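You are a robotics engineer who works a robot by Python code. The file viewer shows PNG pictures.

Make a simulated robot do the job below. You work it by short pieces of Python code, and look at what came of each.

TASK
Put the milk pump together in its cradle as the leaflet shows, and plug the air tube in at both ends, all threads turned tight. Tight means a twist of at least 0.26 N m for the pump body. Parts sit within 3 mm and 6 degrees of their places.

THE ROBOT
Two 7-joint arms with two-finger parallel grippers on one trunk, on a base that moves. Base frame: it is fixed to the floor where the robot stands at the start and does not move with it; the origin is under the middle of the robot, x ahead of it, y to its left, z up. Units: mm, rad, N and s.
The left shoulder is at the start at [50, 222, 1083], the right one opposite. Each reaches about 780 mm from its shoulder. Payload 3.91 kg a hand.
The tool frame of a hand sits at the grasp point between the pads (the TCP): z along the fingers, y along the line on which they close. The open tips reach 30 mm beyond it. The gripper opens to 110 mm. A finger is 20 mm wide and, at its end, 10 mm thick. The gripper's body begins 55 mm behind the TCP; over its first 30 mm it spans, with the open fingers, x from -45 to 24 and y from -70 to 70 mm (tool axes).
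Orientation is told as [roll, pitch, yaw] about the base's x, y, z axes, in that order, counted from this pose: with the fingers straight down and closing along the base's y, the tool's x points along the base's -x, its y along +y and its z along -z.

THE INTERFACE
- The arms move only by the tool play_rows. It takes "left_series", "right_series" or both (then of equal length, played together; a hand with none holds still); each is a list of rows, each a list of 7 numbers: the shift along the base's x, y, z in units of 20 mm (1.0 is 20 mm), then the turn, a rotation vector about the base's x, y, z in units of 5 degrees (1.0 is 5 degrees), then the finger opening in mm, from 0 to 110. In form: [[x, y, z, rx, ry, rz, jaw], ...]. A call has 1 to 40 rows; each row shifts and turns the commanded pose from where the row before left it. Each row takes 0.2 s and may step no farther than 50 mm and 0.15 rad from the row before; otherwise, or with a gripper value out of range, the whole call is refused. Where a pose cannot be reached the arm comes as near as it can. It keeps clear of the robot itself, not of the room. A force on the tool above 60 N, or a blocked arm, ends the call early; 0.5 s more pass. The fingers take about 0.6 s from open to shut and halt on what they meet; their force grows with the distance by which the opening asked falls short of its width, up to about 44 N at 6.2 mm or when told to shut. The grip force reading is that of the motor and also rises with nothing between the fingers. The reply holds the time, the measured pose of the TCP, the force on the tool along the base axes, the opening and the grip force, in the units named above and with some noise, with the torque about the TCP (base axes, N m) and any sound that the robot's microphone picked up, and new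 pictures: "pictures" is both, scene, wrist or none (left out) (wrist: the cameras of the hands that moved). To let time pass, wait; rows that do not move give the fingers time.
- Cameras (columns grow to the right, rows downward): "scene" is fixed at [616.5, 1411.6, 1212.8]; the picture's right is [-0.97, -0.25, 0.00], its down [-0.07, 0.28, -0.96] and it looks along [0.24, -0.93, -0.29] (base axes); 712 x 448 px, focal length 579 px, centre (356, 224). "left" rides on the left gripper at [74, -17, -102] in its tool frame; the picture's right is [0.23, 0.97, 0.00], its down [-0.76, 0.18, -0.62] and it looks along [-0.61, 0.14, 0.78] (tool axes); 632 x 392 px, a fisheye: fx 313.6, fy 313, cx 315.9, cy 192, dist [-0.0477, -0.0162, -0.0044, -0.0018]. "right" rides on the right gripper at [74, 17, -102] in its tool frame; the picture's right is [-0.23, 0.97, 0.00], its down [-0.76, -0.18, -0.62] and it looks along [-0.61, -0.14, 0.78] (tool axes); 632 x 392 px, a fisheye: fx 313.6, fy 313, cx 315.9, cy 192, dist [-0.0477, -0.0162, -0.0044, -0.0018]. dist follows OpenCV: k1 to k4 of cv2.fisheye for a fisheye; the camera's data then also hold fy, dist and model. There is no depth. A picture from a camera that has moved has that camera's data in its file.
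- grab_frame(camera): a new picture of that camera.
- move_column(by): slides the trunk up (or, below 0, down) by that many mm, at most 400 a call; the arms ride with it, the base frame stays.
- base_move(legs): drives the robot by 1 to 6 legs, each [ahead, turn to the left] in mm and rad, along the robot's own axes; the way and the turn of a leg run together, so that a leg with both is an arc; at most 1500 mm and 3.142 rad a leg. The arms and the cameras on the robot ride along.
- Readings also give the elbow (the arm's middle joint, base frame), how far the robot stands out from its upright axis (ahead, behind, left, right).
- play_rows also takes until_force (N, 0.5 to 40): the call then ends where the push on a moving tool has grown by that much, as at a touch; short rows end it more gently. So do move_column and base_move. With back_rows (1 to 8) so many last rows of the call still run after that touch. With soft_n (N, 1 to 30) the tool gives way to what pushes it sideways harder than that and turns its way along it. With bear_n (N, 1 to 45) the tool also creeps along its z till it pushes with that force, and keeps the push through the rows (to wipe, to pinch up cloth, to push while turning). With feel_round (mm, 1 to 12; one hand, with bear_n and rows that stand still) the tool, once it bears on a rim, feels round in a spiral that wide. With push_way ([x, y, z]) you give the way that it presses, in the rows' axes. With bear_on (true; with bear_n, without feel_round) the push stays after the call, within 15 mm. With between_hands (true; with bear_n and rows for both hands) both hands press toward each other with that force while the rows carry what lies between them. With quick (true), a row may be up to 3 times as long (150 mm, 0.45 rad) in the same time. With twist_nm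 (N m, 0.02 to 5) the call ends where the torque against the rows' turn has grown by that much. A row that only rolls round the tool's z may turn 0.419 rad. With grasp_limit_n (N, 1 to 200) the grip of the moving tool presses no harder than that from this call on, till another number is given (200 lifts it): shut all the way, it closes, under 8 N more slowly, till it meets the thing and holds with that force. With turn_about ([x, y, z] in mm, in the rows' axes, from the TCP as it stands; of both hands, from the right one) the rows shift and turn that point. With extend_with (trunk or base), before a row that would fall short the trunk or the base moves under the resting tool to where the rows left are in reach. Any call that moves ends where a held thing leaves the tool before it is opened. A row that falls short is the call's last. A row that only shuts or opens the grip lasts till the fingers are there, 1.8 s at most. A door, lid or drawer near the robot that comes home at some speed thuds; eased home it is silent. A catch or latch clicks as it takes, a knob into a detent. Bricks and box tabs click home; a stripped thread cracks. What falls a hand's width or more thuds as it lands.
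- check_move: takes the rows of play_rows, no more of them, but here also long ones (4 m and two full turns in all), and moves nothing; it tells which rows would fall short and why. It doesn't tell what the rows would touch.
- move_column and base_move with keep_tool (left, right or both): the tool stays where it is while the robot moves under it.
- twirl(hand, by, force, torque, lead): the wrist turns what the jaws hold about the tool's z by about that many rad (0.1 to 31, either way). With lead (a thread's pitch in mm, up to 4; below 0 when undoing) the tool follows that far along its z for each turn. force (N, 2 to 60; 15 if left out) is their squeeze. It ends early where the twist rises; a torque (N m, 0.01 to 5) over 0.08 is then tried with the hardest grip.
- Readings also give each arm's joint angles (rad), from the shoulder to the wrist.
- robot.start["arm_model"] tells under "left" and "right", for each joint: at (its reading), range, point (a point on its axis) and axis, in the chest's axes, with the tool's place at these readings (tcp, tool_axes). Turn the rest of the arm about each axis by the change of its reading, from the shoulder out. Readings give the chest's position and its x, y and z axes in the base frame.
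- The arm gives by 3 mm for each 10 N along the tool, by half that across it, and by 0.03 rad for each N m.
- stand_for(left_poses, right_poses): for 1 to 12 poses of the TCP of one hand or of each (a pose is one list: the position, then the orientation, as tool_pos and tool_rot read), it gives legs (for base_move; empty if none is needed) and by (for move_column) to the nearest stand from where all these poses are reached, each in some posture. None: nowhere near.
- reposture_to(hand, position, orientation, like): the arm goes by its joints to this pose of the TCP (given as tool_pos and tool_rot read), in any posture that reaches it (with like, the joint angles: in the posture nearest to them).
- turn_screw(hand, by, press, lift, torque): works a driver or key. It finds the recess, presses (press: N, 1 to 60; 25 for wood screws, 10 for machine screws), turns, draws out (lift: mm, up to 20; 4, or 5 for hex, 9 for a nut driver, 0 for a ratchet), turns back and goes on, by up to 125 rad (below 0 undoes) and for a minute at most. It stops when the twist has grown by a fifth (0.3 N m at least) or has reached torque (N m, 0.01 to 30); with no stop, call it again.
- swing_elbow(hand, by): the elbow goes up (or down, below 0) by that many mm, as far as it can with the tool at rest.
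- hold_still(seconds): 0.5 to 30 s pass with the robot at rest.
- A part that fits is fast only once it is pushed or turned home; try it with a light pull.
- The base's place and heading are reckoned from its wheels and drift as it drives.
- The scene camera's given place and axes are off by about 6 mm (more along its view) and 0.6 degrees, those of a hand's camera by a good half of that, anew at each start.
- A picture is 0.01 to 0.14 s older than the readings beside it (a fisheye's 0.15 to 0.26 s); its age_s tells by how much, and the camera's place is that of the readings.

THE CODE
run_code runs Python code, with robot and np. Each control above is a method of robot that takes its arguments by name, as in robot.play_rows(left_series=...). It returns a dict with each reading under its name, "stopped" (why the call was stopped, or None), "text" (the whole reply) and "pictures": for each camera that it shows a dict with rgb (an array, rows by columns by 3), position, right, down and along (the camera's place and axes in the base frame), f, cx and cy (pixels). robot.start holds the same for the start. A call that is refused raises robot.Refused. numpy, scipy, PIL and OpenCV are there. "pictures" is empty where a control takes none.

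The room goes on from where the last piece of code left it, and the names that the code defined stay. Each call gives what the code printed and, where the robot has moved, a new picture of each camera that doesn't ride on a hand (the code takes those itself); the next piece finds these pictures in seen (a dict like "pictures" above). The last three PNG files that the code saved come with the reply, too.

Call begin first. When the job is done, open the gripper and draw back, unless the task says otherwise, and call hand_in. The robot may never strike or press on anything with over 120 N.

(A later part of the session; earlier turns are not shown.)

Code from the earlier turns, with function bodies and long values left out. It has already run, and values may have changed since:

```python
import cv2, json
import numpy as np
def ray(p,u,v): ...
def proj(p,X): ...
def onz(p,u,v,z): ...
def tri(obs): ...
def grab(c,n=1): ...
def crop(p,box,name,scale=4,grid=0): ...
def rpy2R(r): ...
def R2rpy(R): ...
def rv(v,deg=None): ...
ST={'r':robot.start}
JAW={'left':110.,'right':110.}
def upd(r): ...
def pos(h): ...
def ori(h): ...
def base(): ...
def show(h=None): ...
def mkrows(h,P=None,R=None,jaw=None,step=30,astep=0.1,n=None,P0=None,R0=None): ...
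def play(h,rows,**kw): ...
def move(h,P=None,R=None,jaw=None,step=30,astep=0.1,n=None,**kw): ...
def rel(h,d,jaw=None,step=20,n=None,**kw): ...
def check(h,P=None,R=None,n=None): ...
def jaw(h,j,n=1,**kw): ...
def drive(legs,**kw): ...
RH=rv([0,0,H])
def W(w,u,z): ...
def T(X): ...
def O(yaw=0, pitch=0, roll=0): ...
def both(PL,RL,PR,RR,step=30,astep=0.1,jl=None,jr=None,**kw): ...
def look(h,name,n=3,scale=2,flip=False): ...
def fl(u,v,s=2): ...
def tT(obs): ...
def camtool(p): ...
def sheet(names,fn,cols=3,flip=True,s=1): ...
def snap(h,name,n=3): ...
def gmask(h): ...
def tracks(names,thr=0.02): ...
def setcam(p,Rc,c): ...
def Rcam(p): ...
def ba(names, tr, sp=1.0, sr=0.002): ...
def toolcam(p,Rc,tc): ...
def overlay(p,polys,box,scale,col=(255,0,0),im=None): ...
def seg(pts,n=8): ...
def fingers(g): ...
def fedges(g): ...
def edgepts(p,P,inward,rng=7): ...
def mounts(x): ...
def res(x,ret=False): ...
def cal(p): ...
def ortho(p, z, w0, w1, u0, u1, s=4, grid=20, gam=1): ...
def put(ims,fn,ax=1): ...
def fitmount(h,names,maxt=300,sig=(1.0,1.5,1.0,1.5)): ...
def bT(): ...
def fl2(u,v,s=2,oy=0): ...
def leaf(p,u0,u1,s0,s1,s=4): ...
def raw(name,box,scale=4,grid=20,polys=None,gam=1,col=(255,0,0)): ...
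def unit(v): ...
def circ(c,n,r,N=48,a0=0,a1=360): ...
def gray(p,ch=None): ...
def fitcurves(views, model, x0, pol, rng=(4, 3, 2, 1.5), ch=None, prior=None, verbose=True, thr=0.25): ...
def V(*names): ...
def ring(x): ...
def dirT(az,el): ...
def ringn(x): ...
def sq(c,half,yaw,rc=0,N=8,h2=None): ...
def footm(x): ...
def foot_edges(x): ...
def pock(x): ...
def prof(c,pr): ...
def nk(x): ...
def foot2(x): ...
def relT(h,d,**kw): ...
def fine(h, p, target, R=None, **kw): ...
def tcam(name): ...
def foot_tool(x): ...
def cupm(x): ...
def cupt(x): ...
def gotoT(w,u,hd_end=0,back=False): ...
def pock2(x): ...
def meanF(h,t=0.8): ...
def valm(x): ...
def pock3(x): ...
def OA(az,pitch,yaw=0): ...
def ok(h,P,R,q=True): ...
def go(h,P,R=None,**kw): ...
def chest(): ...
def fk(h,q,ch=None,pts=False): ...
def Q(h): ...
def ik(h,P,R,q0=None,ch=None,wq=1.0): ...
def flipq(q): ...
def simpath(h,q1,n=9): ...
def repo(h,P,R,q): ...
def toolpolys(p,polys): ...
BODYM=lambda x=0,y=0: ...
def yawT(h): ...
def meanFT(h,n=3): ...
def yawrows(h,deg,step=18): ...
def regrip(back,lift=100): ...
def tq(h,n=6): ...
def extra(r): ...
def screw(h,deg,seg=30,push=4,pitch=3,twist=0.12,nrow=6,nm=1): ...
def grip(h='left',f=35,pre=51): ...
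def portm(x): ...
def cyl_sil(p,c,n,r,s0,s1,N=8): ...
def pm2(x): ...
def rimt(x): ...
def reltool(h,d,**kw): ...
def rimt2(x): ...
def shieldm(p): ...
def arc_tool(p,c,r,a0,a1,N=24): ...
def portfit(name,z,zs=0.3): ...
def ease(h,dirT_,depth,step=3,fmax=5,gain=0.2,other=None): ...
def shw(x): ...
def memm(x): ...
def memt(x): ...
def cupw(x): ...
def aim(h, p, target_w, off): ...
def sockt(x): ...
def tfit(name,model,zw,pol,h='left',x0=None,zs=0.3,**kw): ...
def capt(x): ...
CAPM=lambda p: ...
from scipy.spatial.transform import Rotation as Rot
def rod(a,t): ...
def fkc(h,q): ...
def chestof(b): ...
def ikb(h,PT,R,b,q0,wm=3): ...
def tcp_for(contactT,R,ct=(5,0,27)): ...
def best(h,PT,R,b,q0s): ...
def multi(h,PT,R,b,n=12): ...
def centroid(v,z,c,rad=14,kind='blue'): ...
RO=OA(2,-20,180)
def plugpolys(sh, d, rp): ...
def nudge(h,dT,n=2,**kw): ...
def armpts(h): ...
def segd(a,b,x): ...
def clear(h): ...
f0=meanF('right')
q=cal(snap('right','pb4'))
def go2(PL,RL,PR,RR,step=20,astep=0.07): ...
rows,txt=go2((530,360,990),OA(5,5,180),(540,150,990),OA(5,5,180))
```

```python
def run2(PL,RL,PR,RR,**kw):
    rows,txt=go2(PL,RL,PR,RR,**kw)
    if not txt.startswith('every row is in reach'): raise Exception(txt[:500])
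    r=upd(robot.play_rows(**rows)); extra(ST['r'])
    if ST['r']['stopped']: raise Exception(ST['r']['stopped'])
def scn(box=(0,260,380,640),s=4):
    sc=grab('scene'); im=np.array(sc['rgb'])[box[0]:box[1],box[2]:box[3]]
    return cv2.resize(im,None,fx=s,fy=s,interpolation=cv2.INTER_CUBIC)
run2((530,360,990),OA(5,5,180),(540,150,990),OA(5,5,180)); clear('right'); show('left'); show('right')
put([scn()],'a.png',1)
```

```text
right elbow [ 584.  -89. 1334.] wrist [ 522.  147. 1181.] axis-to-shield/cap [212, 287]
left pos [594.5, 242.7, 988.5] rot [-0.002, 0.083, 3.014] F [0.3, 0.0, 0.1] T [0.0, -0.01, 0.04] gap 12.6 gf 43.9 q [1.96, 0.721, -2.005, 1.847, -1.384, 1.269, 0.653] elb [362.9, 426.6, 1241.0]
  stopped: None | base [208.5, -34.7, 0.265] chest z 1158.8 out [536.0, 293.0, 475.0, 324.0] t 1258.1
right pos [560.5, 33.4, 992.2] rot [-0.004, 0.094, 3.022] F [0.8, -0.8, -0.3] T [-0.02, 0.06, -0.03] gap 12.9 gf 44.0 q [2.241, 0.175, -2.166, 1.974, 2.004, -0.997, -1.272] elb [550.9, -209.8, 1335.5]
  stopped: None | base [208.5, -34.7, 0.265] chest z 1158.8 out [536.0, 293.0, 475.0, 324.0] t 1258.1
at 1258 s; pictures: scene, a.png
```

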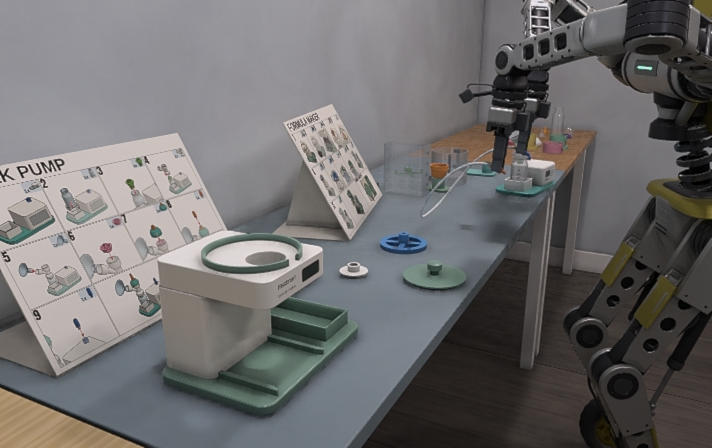

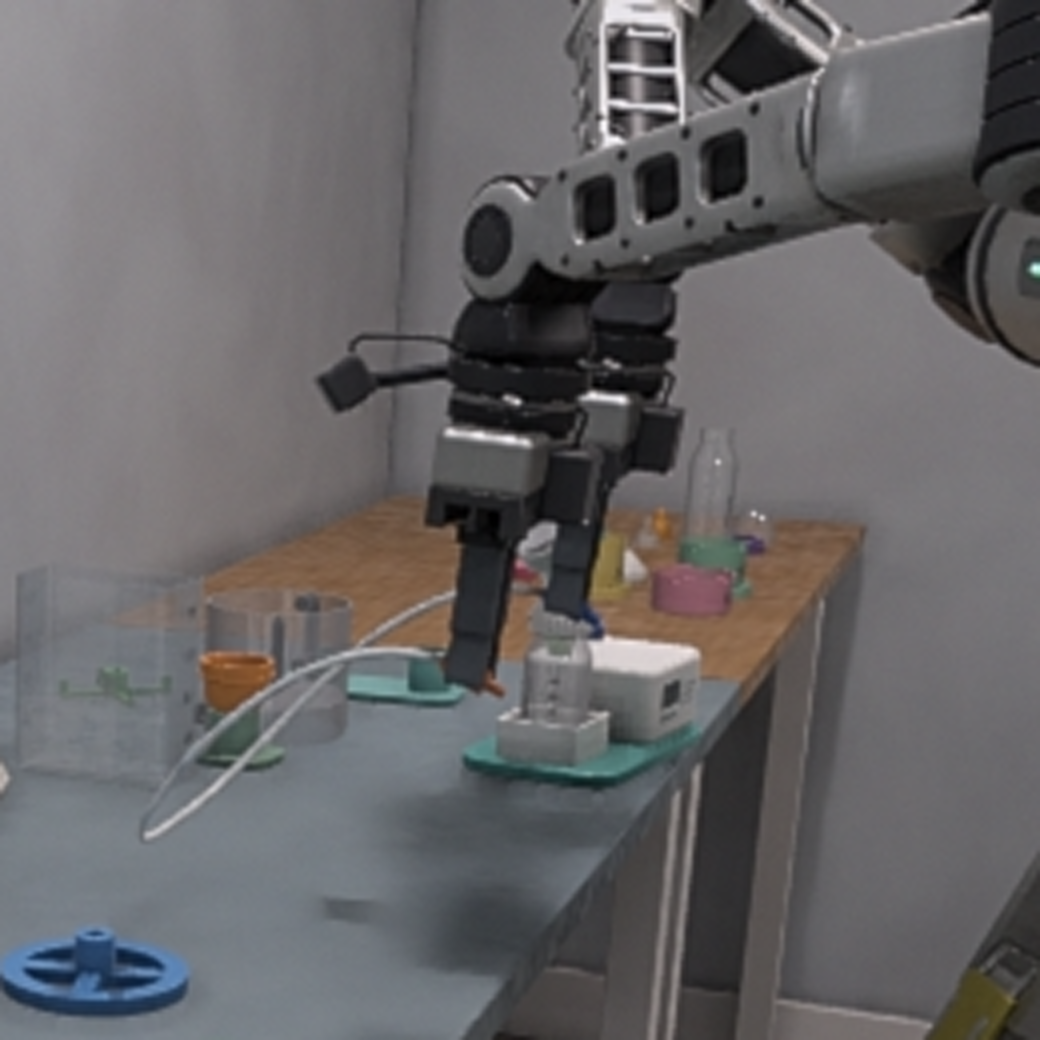

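```python
run2((515,350,1040),OA(12,15,180),(560,130,1040),OA(12,15,180)); clear('right')
drive([[-150,0]]); print(bT(),T(pos('left')),T(pos('right')))
def Bp(f,l,z):
    b,hd=bT(); return (b[0]+f*np.cos(hd)-l*np.sin(hd), b[1]+f*np.sin(hd)+l*np.cos(hd), z)
hd=np.degrees(bT()[1])
run2(Bp(460,150,1060),OA(hd-5,42,180),Bp(460,-110,1060),OA(hd,42,180)); show('left'); show('right'); clear('right')
put([scn((0,260,380,680),3.5)],'a.png',1)
```

```text
right elbow [ 566. -122. 1366.] wrist [ 509.  121. 1222.] axis-to-shield/cap [205, 296]
drive None [65.7, -75.2, 0.273]
(array([ 79.93, -59.85]), np.float64(0.483)) [ 384.35  281.1  1039.9 ] [ 427.17   62.42 1039.3 ]
left pos [467.3, 193.3, 1059.9] rot [-0.002, 0.731, -2.958] F [-0.1, -0.8, 0.3] T [-0.02, -0.01, 0.0] gap 12.6 gf 43.9 q [2.121, 0.827, -2.016, 2.236, -2.046, 1.157, 1.461] elb [177.8, 400.7, 1262.0]
  stopped: None | base [68.1, -76.5, 0.266] chest z 1158.1 out [490.0, 293.0, 497.0, 420.0] t 1266.2
right pos [538.4, -57.0, 1059.2] rot [0.0, 0.737, -2.869] F [-0.2, 0.2, -0.2] T [0.0, 0.01, 0.01] gap 12.9 gf 43.6 q [2.325, 0.497, -2.231, 2.168, 1.18, -1.033, -1.372] elb [404.9, -347.3, 1334.4]
  stopped: None | base [68.1, -76.5, 0.266] chest z 1158.1 out [490.0, 293.0, 497.0, 420.0] t 1266.2
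right elbow [ 466. -256. 1334.] wrist [ 425.   -4. 1199.] axis-to-shield/cap [164, 254]
at 1266 s; pictures: scene, a.png
```

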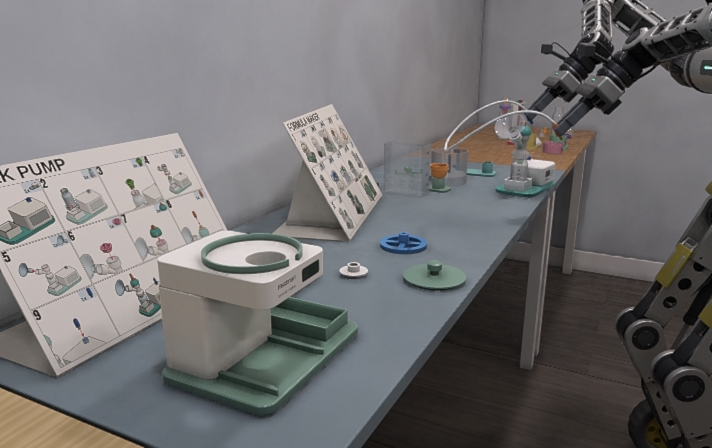

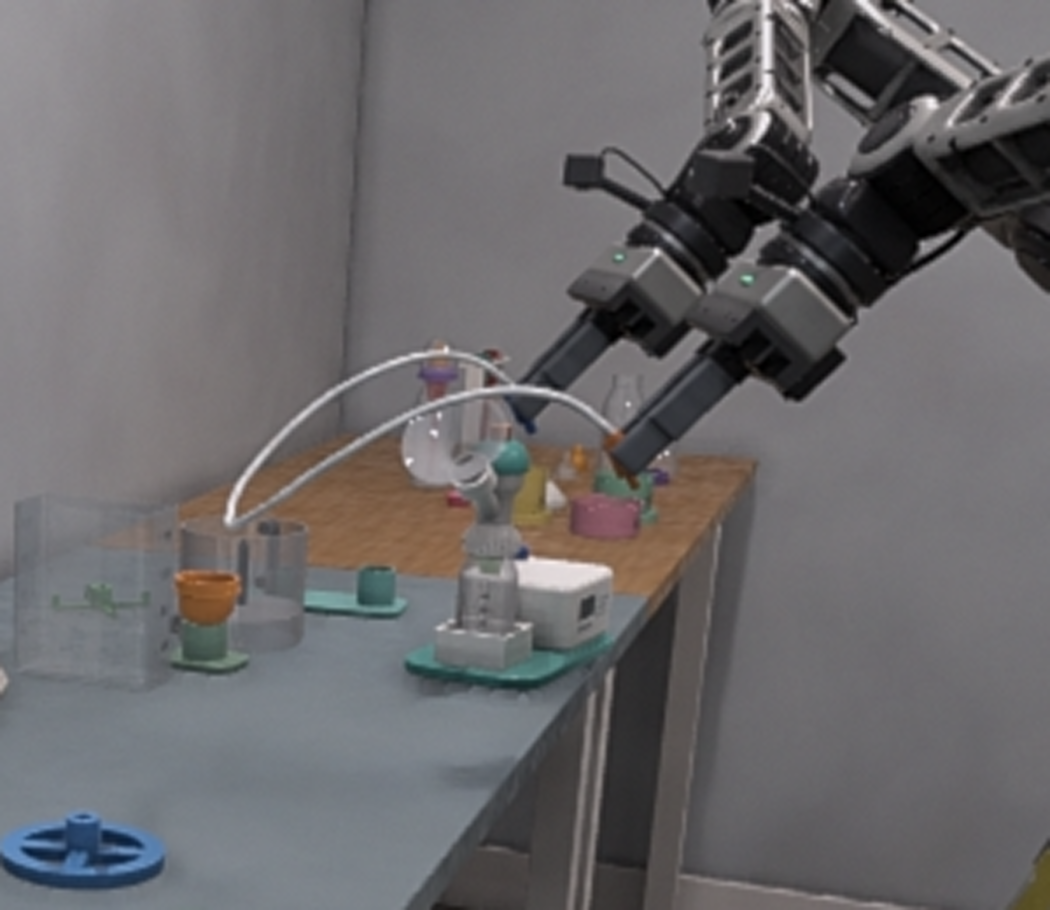

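```python
run2(Bp(510,150,1105),OA(hd+5,70,180),Bp(510,-110,1105),OA(hd+5,70,180)); show('left'); show('right'); clear('right')
p=cal(snap('left','up1')); q=cal(snap('right','up1r'))
put([scn((0,260,380,680),3.5)],'a.png',1); put([p['rgb'],q['rgb']],'b.png',1)
```

```text
left pos [521.3, 203.6, 1103.9] rot [0.016, 1.227, -2.77] F [0.0, 0.1, -0.8] T [0.01, -0.02, -0.02] gap 12.6 gf 44.3 q [2.058, 0.682, -2.061, 2.206, -2.628, 1.375, 1.88] elb [219.1, 379.0, 1262.2]
  stopped: None | base [68.1, -76.5, 0.266] chest z 1157.9 out [547.0, 293.0, 465.0, 446.0] t 1268.3
right pos [588.0, -48.0, 1106.3] rot [0.001, 1.219, -2.777] F [0.2, 0.2, -0.8] T [-0.03, 0.03, 0.02] gap 12.9 gf 44.1 q [2.222, 0.592, -2.231, 2.204, 0.501, -1.136, -1.173] elb [412.2, -371.1, 1300.5]
  stopped: None | base [68.1, -76.5, 0.266] chest z 1157.9 out [547.0, 293.0, 465.0, 446.0] t 1268.3
right elbow [ 482. -273. 1303.] wrist [ 435.  -21. 1172.] axis-to-shield/cap [165, 261]
at 1270 s; pictures: scene, a.png, b.png
```

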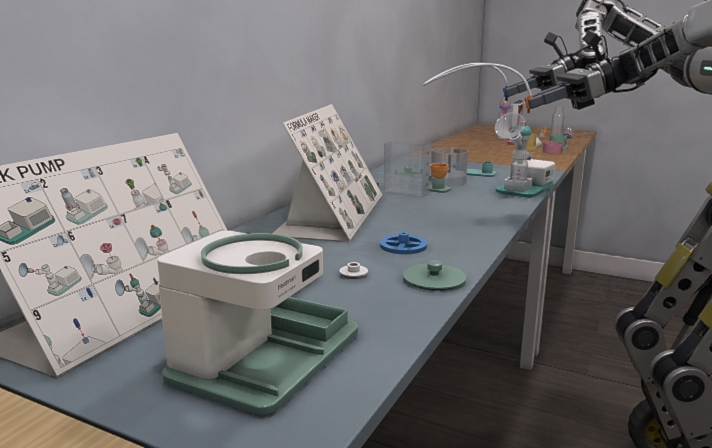

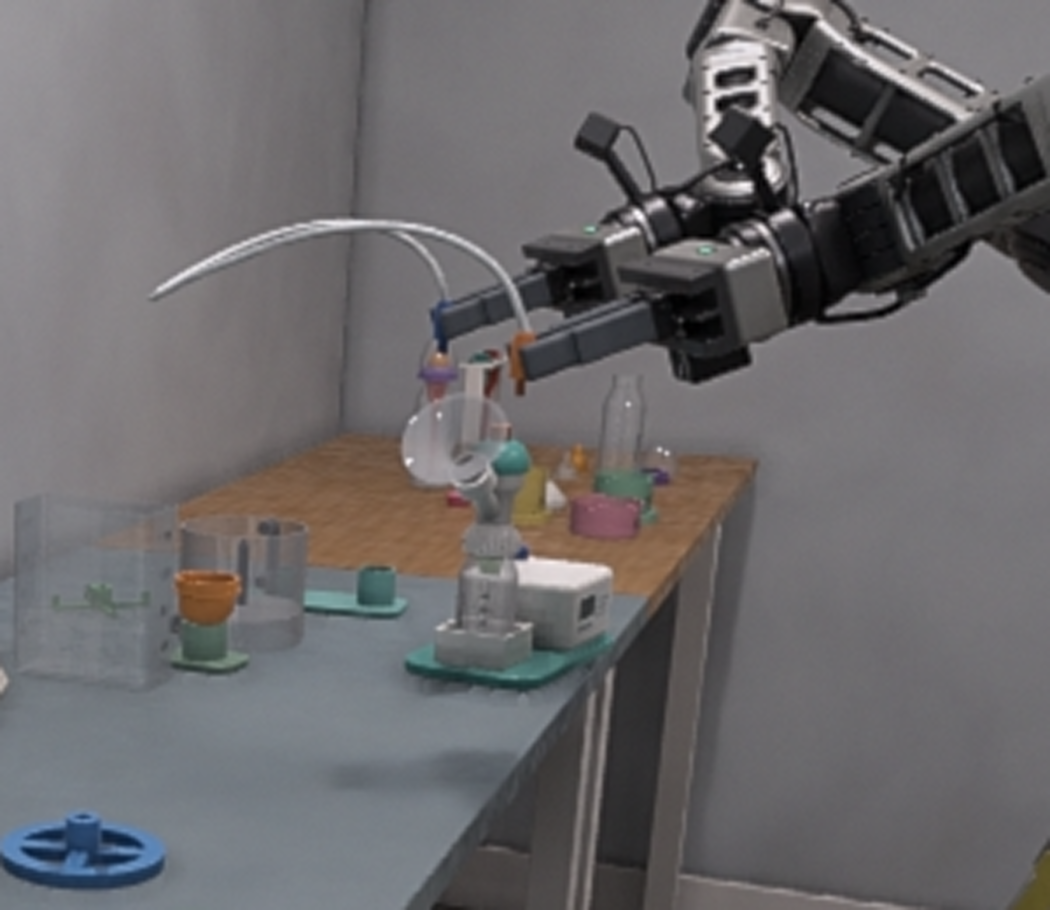

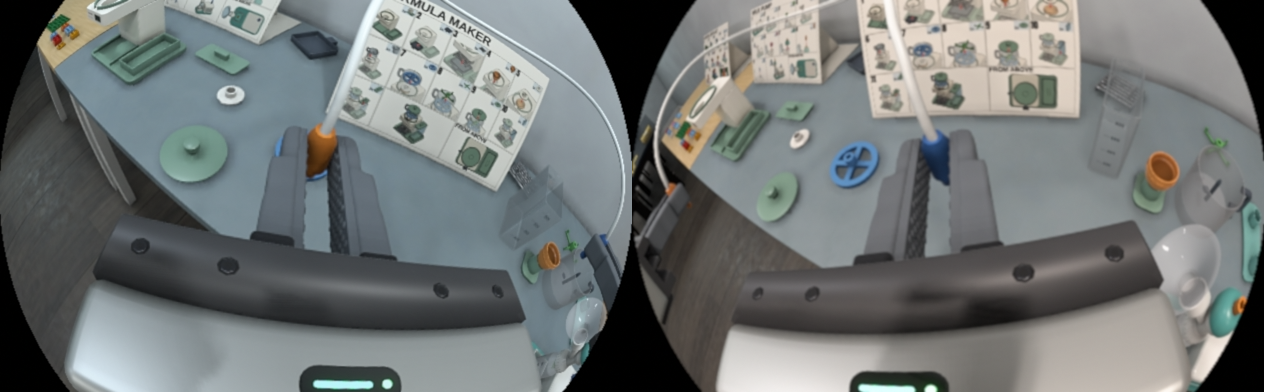

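```python
drive([[0,-0.36]]); drive([[0,-0.36]]); print(bT(),T(pos('left')),T(pos('right')))
p=cal(snap('left','up2')); q=cal(snap('right','up2r'))
put([p['rgb'],q['rgb']],'b.png',1)
put([raw('po4',(280,100,360,200),5),raw('up2',(280,100,360,200),5),raw('pb3',(260,100,340,200),5),raw('up2r',(260,100,340,200),5)],'a.png',1)
```

```text
drive None [68.9, -73.2, -0.094]
drive None [66.5, -74.8, -0.451]
(array([ 80.63, -59.29]), np.float64(-0.24100000000000002)) [ 614.57  -39.66 1102.5 ] [ 550.29 -291.18 1104.8 ]
at 1275 s; pictures: scene, b.png, a.png
```

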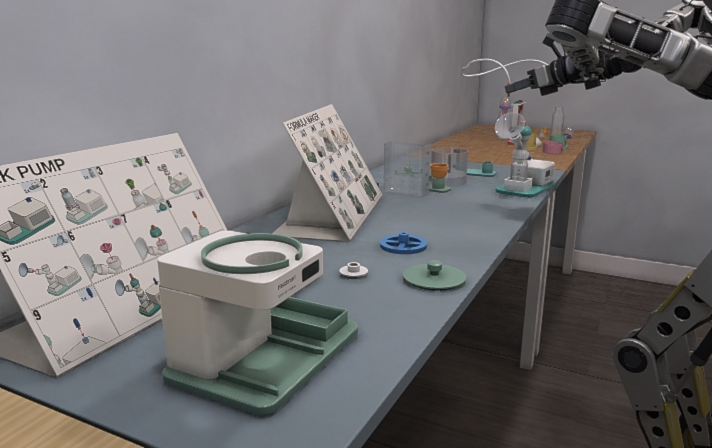

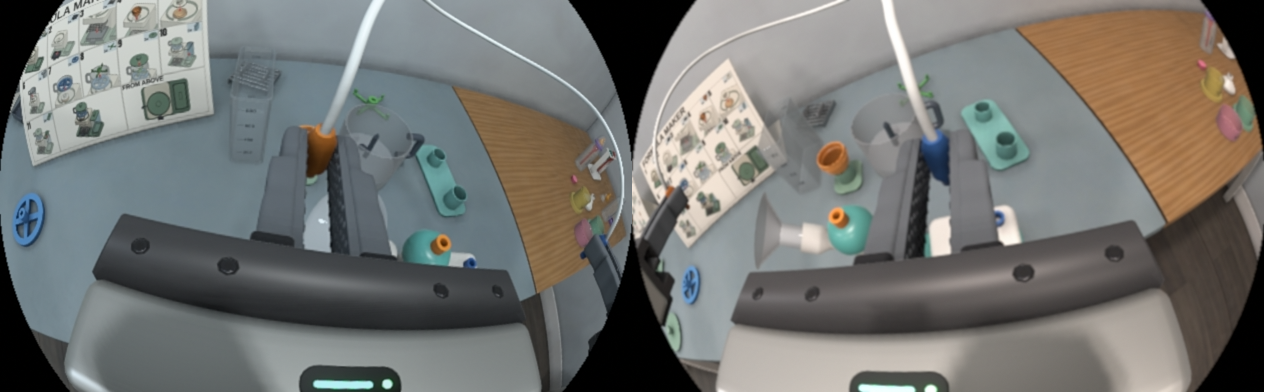

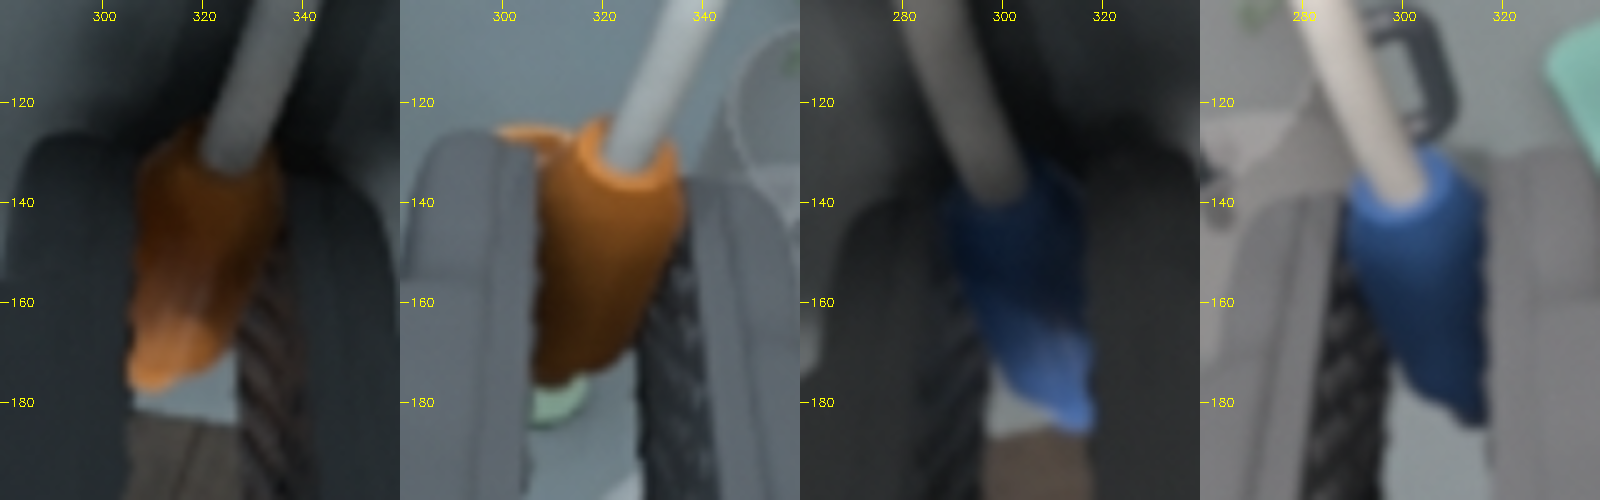

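```python
RI=OA(-5,69.7,180)
run2((590,-215,1085),RI,(590,-440,1075),OA(20,70,180)); show('left'); show('right')
p=cal(snap('left','so1')); q=cal(snap('right','so1r'))
put([cv2.resize(x['rgb'],None,fx=1.5,fy=1.5,interpolation=cv2.INTER_CUBIC) for x in (p,q)],'a.png',1)
```

```text
left pos [531.5, -331.3, 1085.1] rot [0.01, 1.218, 2.852] F [0.9, -0.3, -0.3] T [-0.01, 0.02, 0.02] gap 12.6 gf 43.8 q [1.885, 0.052, -1.908, 1.726, -2.48, 1.585, 1.955] elb [460.1, -27.6, 1244.4]
  stopped: None | base [66.5, -74.8, -0.451] chest z 1158.0 out [620.0, 293.0, 293.0, 542.0] t 1277.4
right pos [483.5, -552.6, 1076.7] rot [0.019, 1.217, -2.984] F [-0.5, -0.1, -0.2] T [0.02, 0.01, 0.02] gap 12.9 gf 43.8 q [2.168, 1.028, -2.424, 1.749, 0.4, 0.04, -1.744] elb [34.5, -585.1, 1238.3]
  stopped: None | base [66.5, -74.8, -0.451] chest z 1158.0 out [620.0, 293.0, 293.0, 542.0] t 1277.4
at 1279 s; pictures: scene, a.png
```

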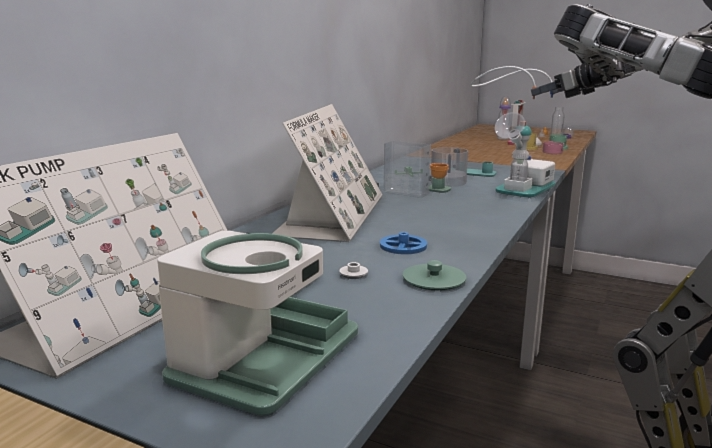

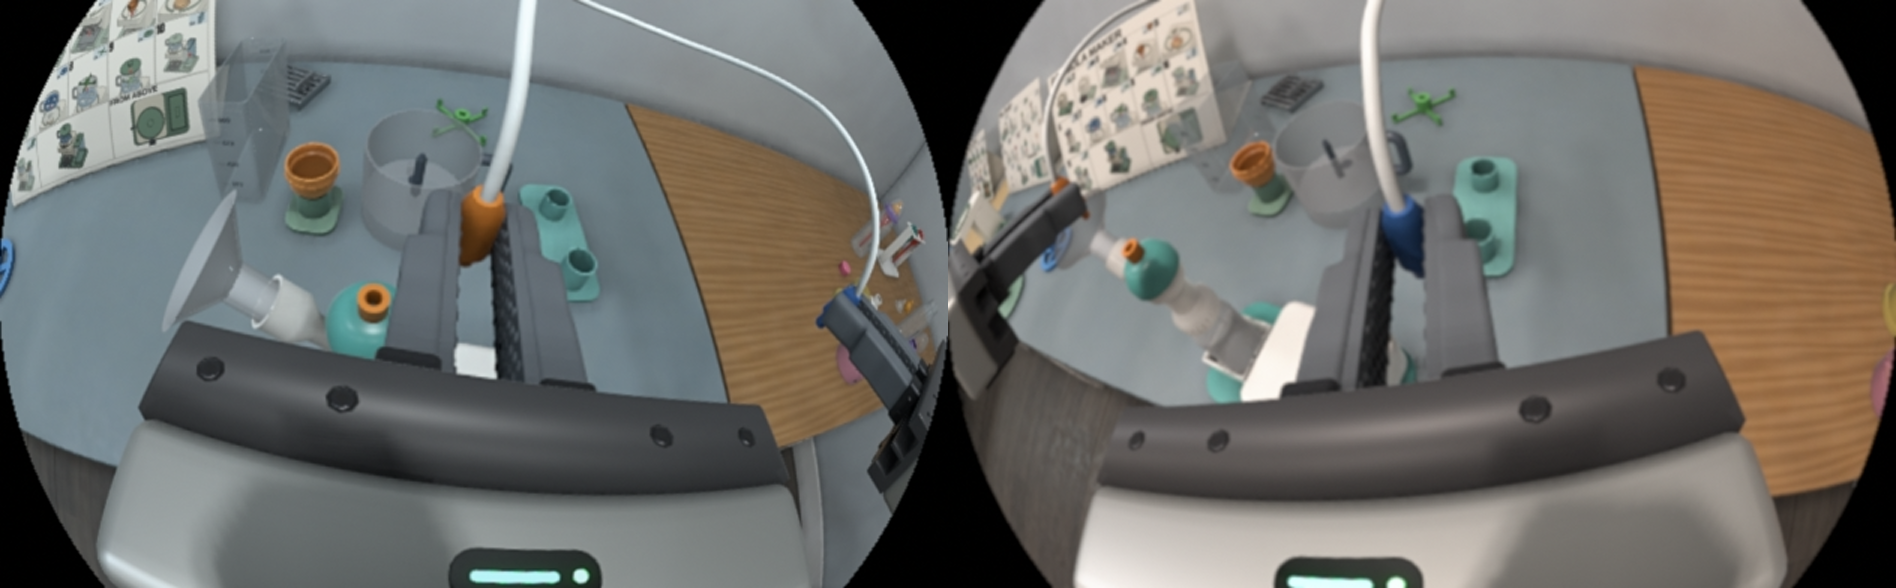

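```python
put([ortho(p,990.6,610,680,-215,-145,8,10),ortho(q,990.6,610,680,-215,-145,8,10)],'a.png',1)
```

```text
at 1279 s; pictures: a.png
```

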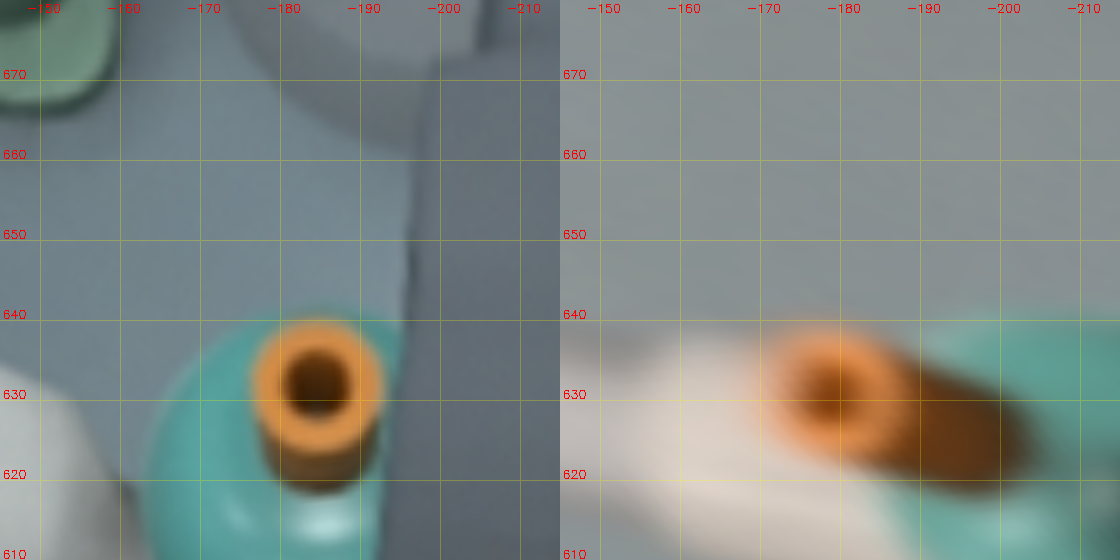

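```python
go('left',(555,-190,1060),RI)
go('left',(555,-190,1005),RI)
p2=cal(snap('left','so2')); clear('left')
go('left',(580,-208,1035),RI)
p3=cal(snap('left','so3'))
put([ortho(x,990.6,610,660,-210,-160,10,10) for x in (p,p2,p3)],'a.png',1)
a_=np.radians(20.3); dT_=np.array([-np.cos(a_),0,np.sin(a_)]); nT_=np.array([np.sin(a_),0,np.cos(a_)])
shO=24.5*nT_+20.3*dT_
def plugworld(pp,sh,d,rp):
    R=pp['tR2']; return plugpolys(pp['tp2']+R@sh,R@d,rp)
put([raw('so2',(270,80,370,200),7,polys=plugworld(p2,shO,dT_,3)),raw('so3',(250,80,350,200),7,polys=plugworld(p3,shO,dT_,3))],'b.png',1)
```

```text
left elbow [ 465.   64. 1206.] wrist [ 376. -176. 1072.] axis-to-shield/cap [125, 110]
at 1284 s; pictures: scene, a.png, b.png
```

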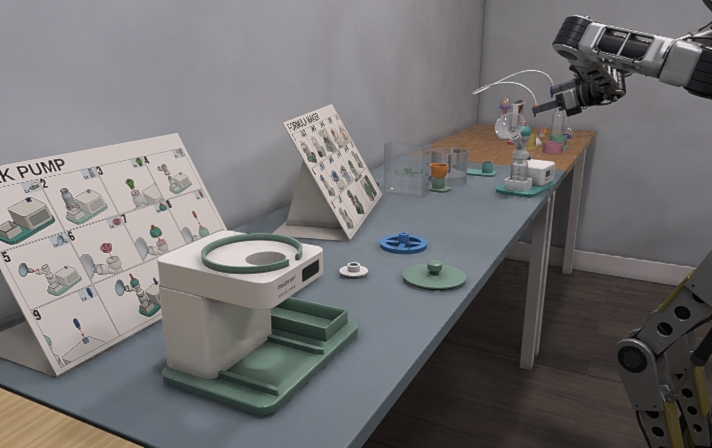

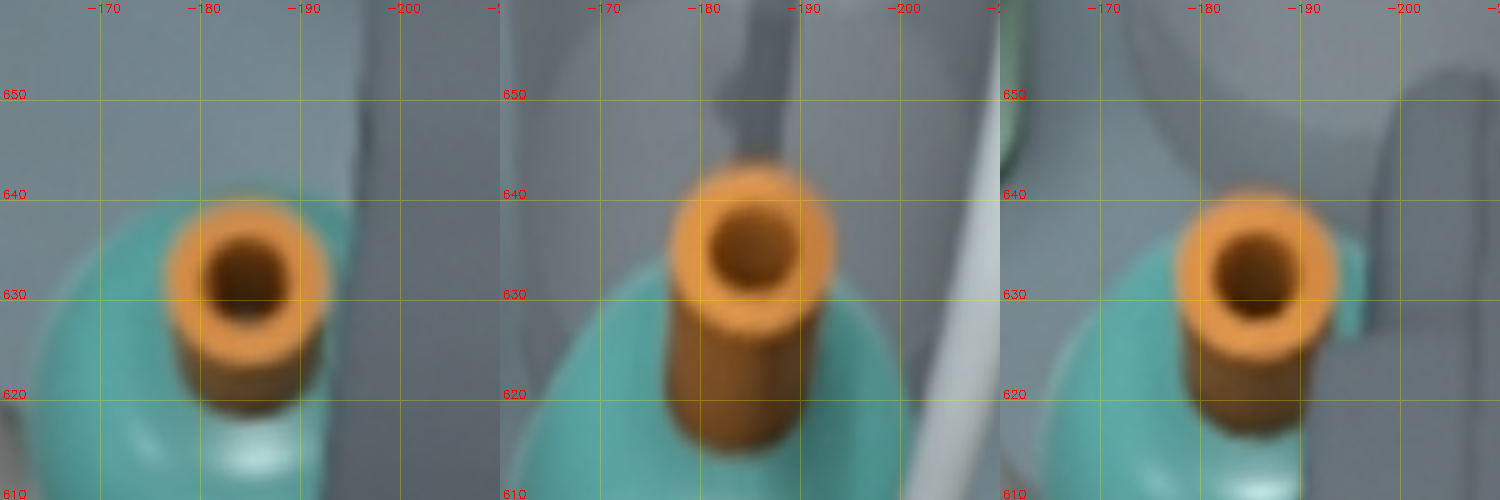

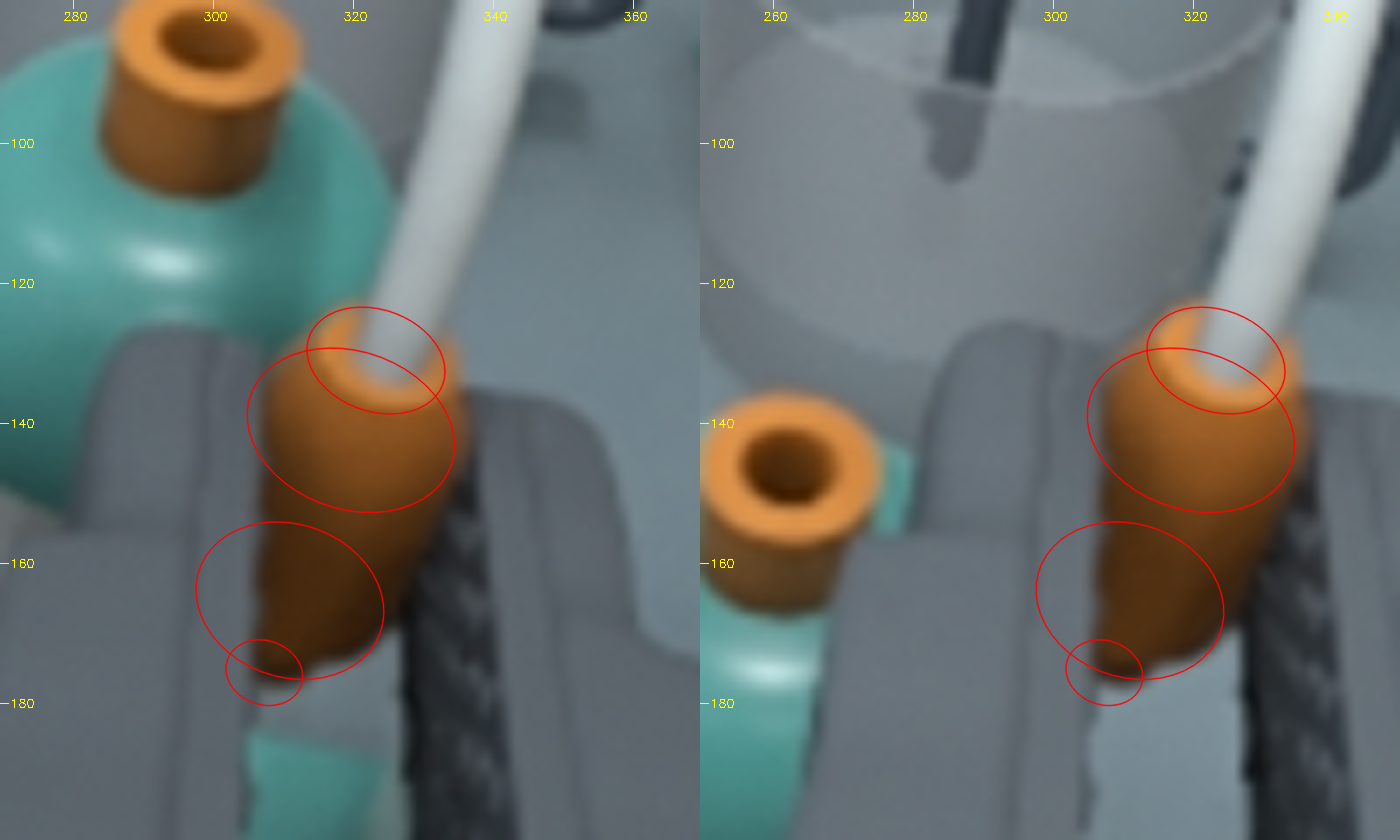

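```python
shO=25.0*nT_+19.9*dT_+np.array([0,0.5,0]); tipO=shO+10*dT_
def tcp_at(tipT,R,tip): return T(np.array(W(*tipT))-R@tip)
go('left',tcp_at((630.3,-185.2,1012),RI,tipO),RI,step=10)
go('right',(640,-375,1040),OA(15,70,180),step=15)
go('right',(645,-365,1000),OA(15,70,180),step=15)
show('left'); show('right')
p=cal(snap('left','so4')); q=cal(snap('right','so4r'))
put([cv2.resize(x['rgb'],None,fx=1.5,fy=1.5,interpolation=cv2.INTER_CUBIC) for x in (p,q)],'a.png',1)
print(T(p['tp2']+p['tR2']@tipO))
```

```text
left pos [551.8, -303.8, 1042.9] rot [-0.008, 1.211, 2.833] F [-0.9, -0.2, -0.4] T [-0.03, 0.04, -0.01] gap 12.6 gf 43.8 q [1.84, 0.131, -2.012, 1.791, -2.566, 1.538, 2.03] elb [476.6, -3.8, 1228.2]
  stopped: None | base [66.5, -74.9, -0.453] chest z 1157.0 out [658.0, 293.0, 304.0, 501.0] t 1288.8
right pos [555.4, -492.6, 998.9] rot [-0.01, 1.222, -3.095] F [-0.1, -0.3, -0.5] T [0.01, 0.02, -0.01] gap 12.9 gf 44.2 q [1.578, 0.841, -1.892, 1.646, 0.148, -0.284, -1.637] elb [112.8, -579.0, 1155.9]
  stopped: None | base [66.5, -74.9, -0.453] chest z 1157.0 out [658.0, 293.0, 304.0, 501.0] t 1288.8
[ 628.92 -184.87 1011.79]
at 1290 s; pictures: scene, a.png
```

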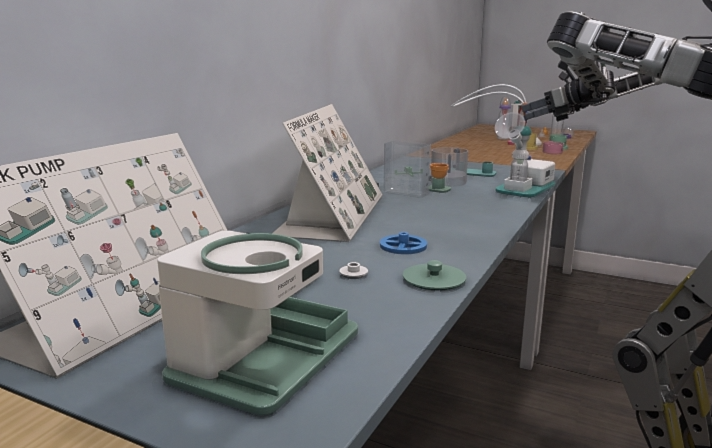

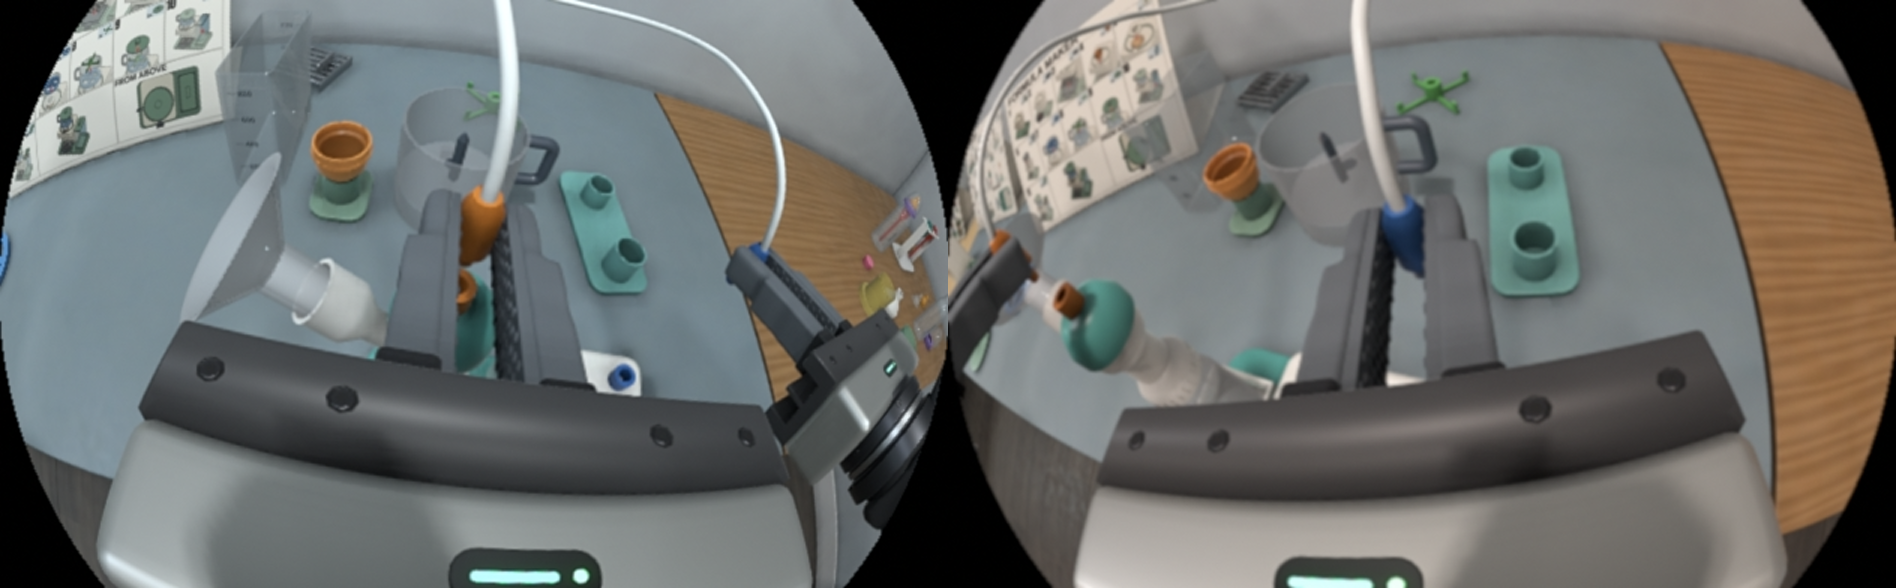

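```python
def vplane(p,cT,half=25,z0=-20,z1=50,s=12,az=None,grid=5):
    c=np.array(W(*cT)); cam=np.array(p['position']); v=c-cam; v[2]=0; v/=np.linalg.norm(v)
    if az is not None: v=np.array(dirT(az,0))
    r=np.array([v[1],-v[0],0])
    xs=np.arange(-half,half,1/s); zs=np.arange(z1,z0,-1/s)
    X=c[None,None]+xs[None,:,None]*r+zs[:,None,None]*np.array([0,0,1.])
    uv=proj(p,X.reshape(-1,3)).reshape(len(zs),len(xs),2).astype(np.float32)
    im=cv2.remap(np.array(p['rgb']),uv[...,0],uv[...,1],cv2.INTER_CUBIC); ov=im.copy()
    for x in range(-half,half+1,grid):
        cv2.line(ov,(int((x+half)*s),0),(int((x+half)*s),len(zs)),(255,255,0) if x else (255,0,0),1); 
    for z in range(z0,z1+1,grid):
        cv2.line(ov,(0,int((z1-z)*s)),(len(xs),int((z1-z)*s)),(255,255,0) if z else (255,0,0),1)
    im=cv2.addWeighted(im,0.6,ov,0.4,0)
    for x in range(-half,half+1,2*grid): cv2.putText(im,str(x),(int((x+half)*s),12),0,0.45,(255,0,0))
    for z in range(z0,z1+1,2*grid): cv2.putText(im,str(z),(0,int((z1-z)*s)),0,0.45,(255,0,0))
    print('right dir (T)',np.round(RH.T@r,2),'elev',np.round(np.degrees(np.arctan2(cam[2]-c[2],np.linalg.norm((cam-c)[:2])))))
    return im
put([vplane(q,(630.3,-185.2,993)),vplane(p,(630.3,-185.2,993))],'a.png',1)
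```

```text
right dir (T) [ 0.98 -0.21  0.  ] elev 26.0
right dir (T) [-0.28 -0.96  0.  ] elev 58.0
at 1290 s; pictures: a.png
```

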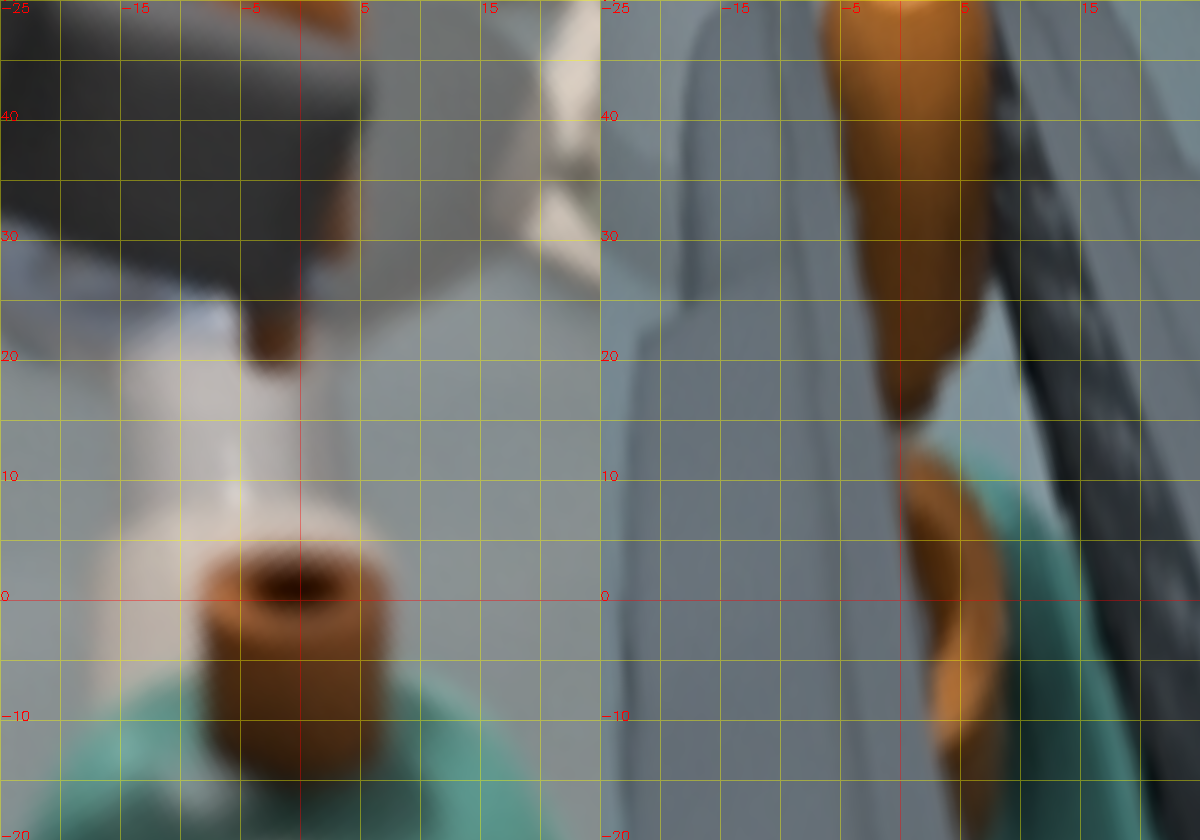

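```python
nudge('left',(1.9,-0.5,-7)); nudge('left',(0,0,-7))
p=cal(snap('left','so5')); q=cal(snap('right','so5r')); print(T(p['tp2']+p['tR2']@tipO), RH.T@p['tR2']@dT_)
put([vplane(q,(630.3,-185.2,993)),vplane(p,(630.3,-185.2,993))],'a.png',1)
```

```text
[ 631.86 -184.39  996.59] [-0.    0.01 -1.  ]
right dir (T) [ 0.98 -0.21  0.  ] elev 26.0
right dir (T) [-0.29 -0.96  0.  ] elev 56.0
at 1293 s; pictures: scene, a.png
```

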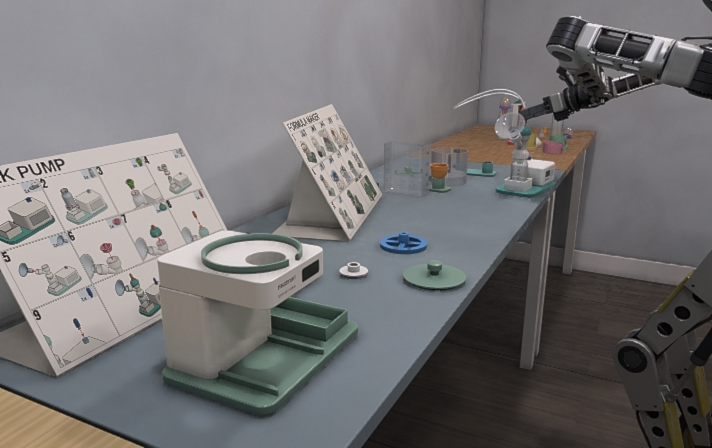

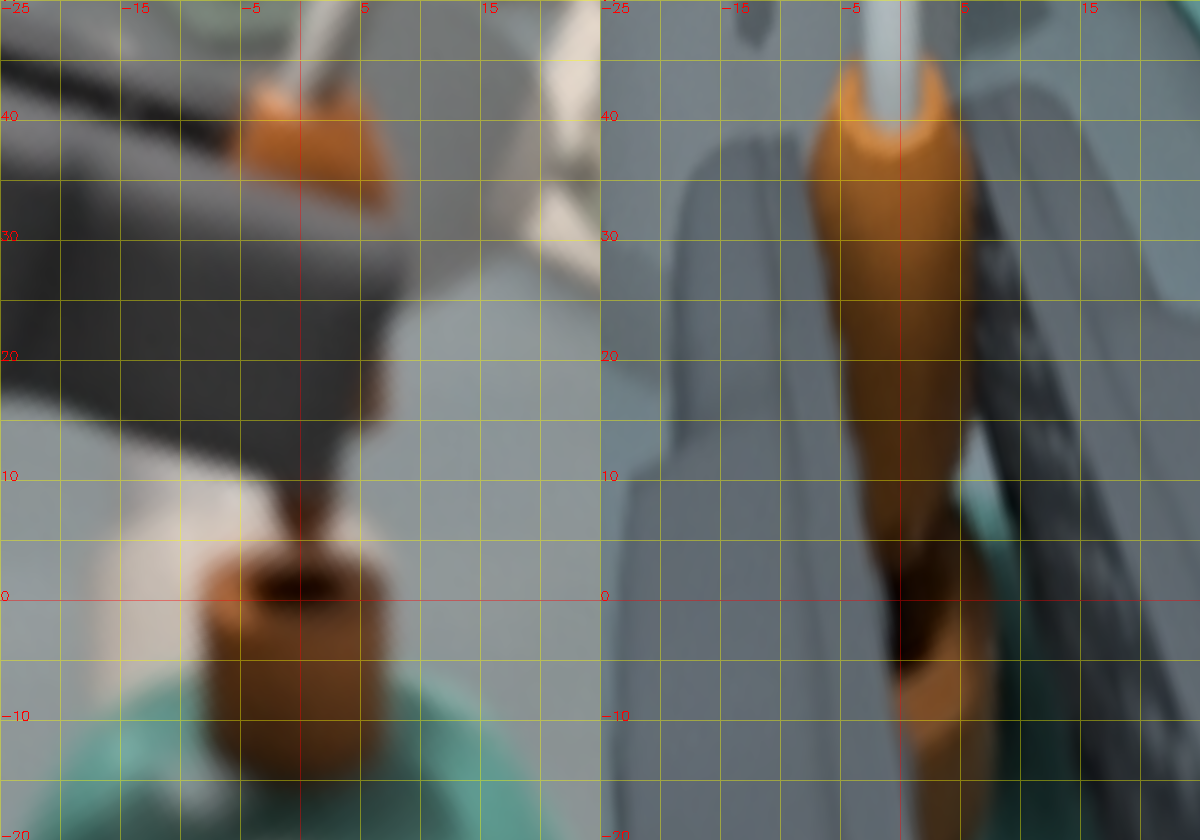

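```python
def press(h,n,step,fmax,f0,gain=0.15):
    corr=np.zeros(3)
    for i in range(n):
        nudge(h,np.array([0,0,-step])+corr,n=1); t=ST['r'].get('text','') if 'text' in ST['r'] else ''
        extra(ST['r'])
        f=RH.T@(meanF(h,0.6)-f0); print(i,np.round(T(pos(h)),1),'F',np.round(f,1),'gap',ST['r'][h+'_finger_gap'])
        lat=np.r_[f[:2],0]; corr=np.clip(gain*lat,-0.5,0.5) if np.linalg.norm(lat)>0.9 else np.zeros(3)
        if f[2]>fmax: break
fL0=meanF('left',1.5)
nudge('left',(-0.6,-0.3,0))
press('left',10,1.5,3,fL0)
p=cal(snap('left','so6')); q=cal(snap('right','so6r')); print(T(p['tp2']+p['tR2']@tipO))
put([vplane(q,(630.3,-185.2,993)),vplane(p,(630.3,-185.2,993))],'a.png',1)
```

```text
0 [ 607.  -181.  1026.4] F [ 0.2 -0.4 -0.4] gap 12.6
1 [ 607.2 -182.2 1024.1] F [ 0.1 -0.3 -0.1] gap 12.6
2 [ 606.  -182.8 1023. ] F [ 0.3 -0.1 -0.2] gap 12.6
3 [ 605.  -183.  1021.1] F [0.5 0.6 0.8] gap 12.6
4 [ 605.3 -181.9 1020. ] F [-0.3 -0.3  1.5] gap 12.6
5 [ 606.1 -181.9 1018.3] F [0.3 0.1 2.1] gap 12.6
6 [ 605.9 -181.7 1017.5] F [ 0.4 -0.2  3.8] gap 12.6
[ 630.91 -183.89  987.44]
right dir (T) [ 0.98 -0.21  0.  ] elev 26.0
right dir (T) [-0.29 -0.96  0.  ] elev 54.0
at 1305 s; pictures: scene, a.png
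```

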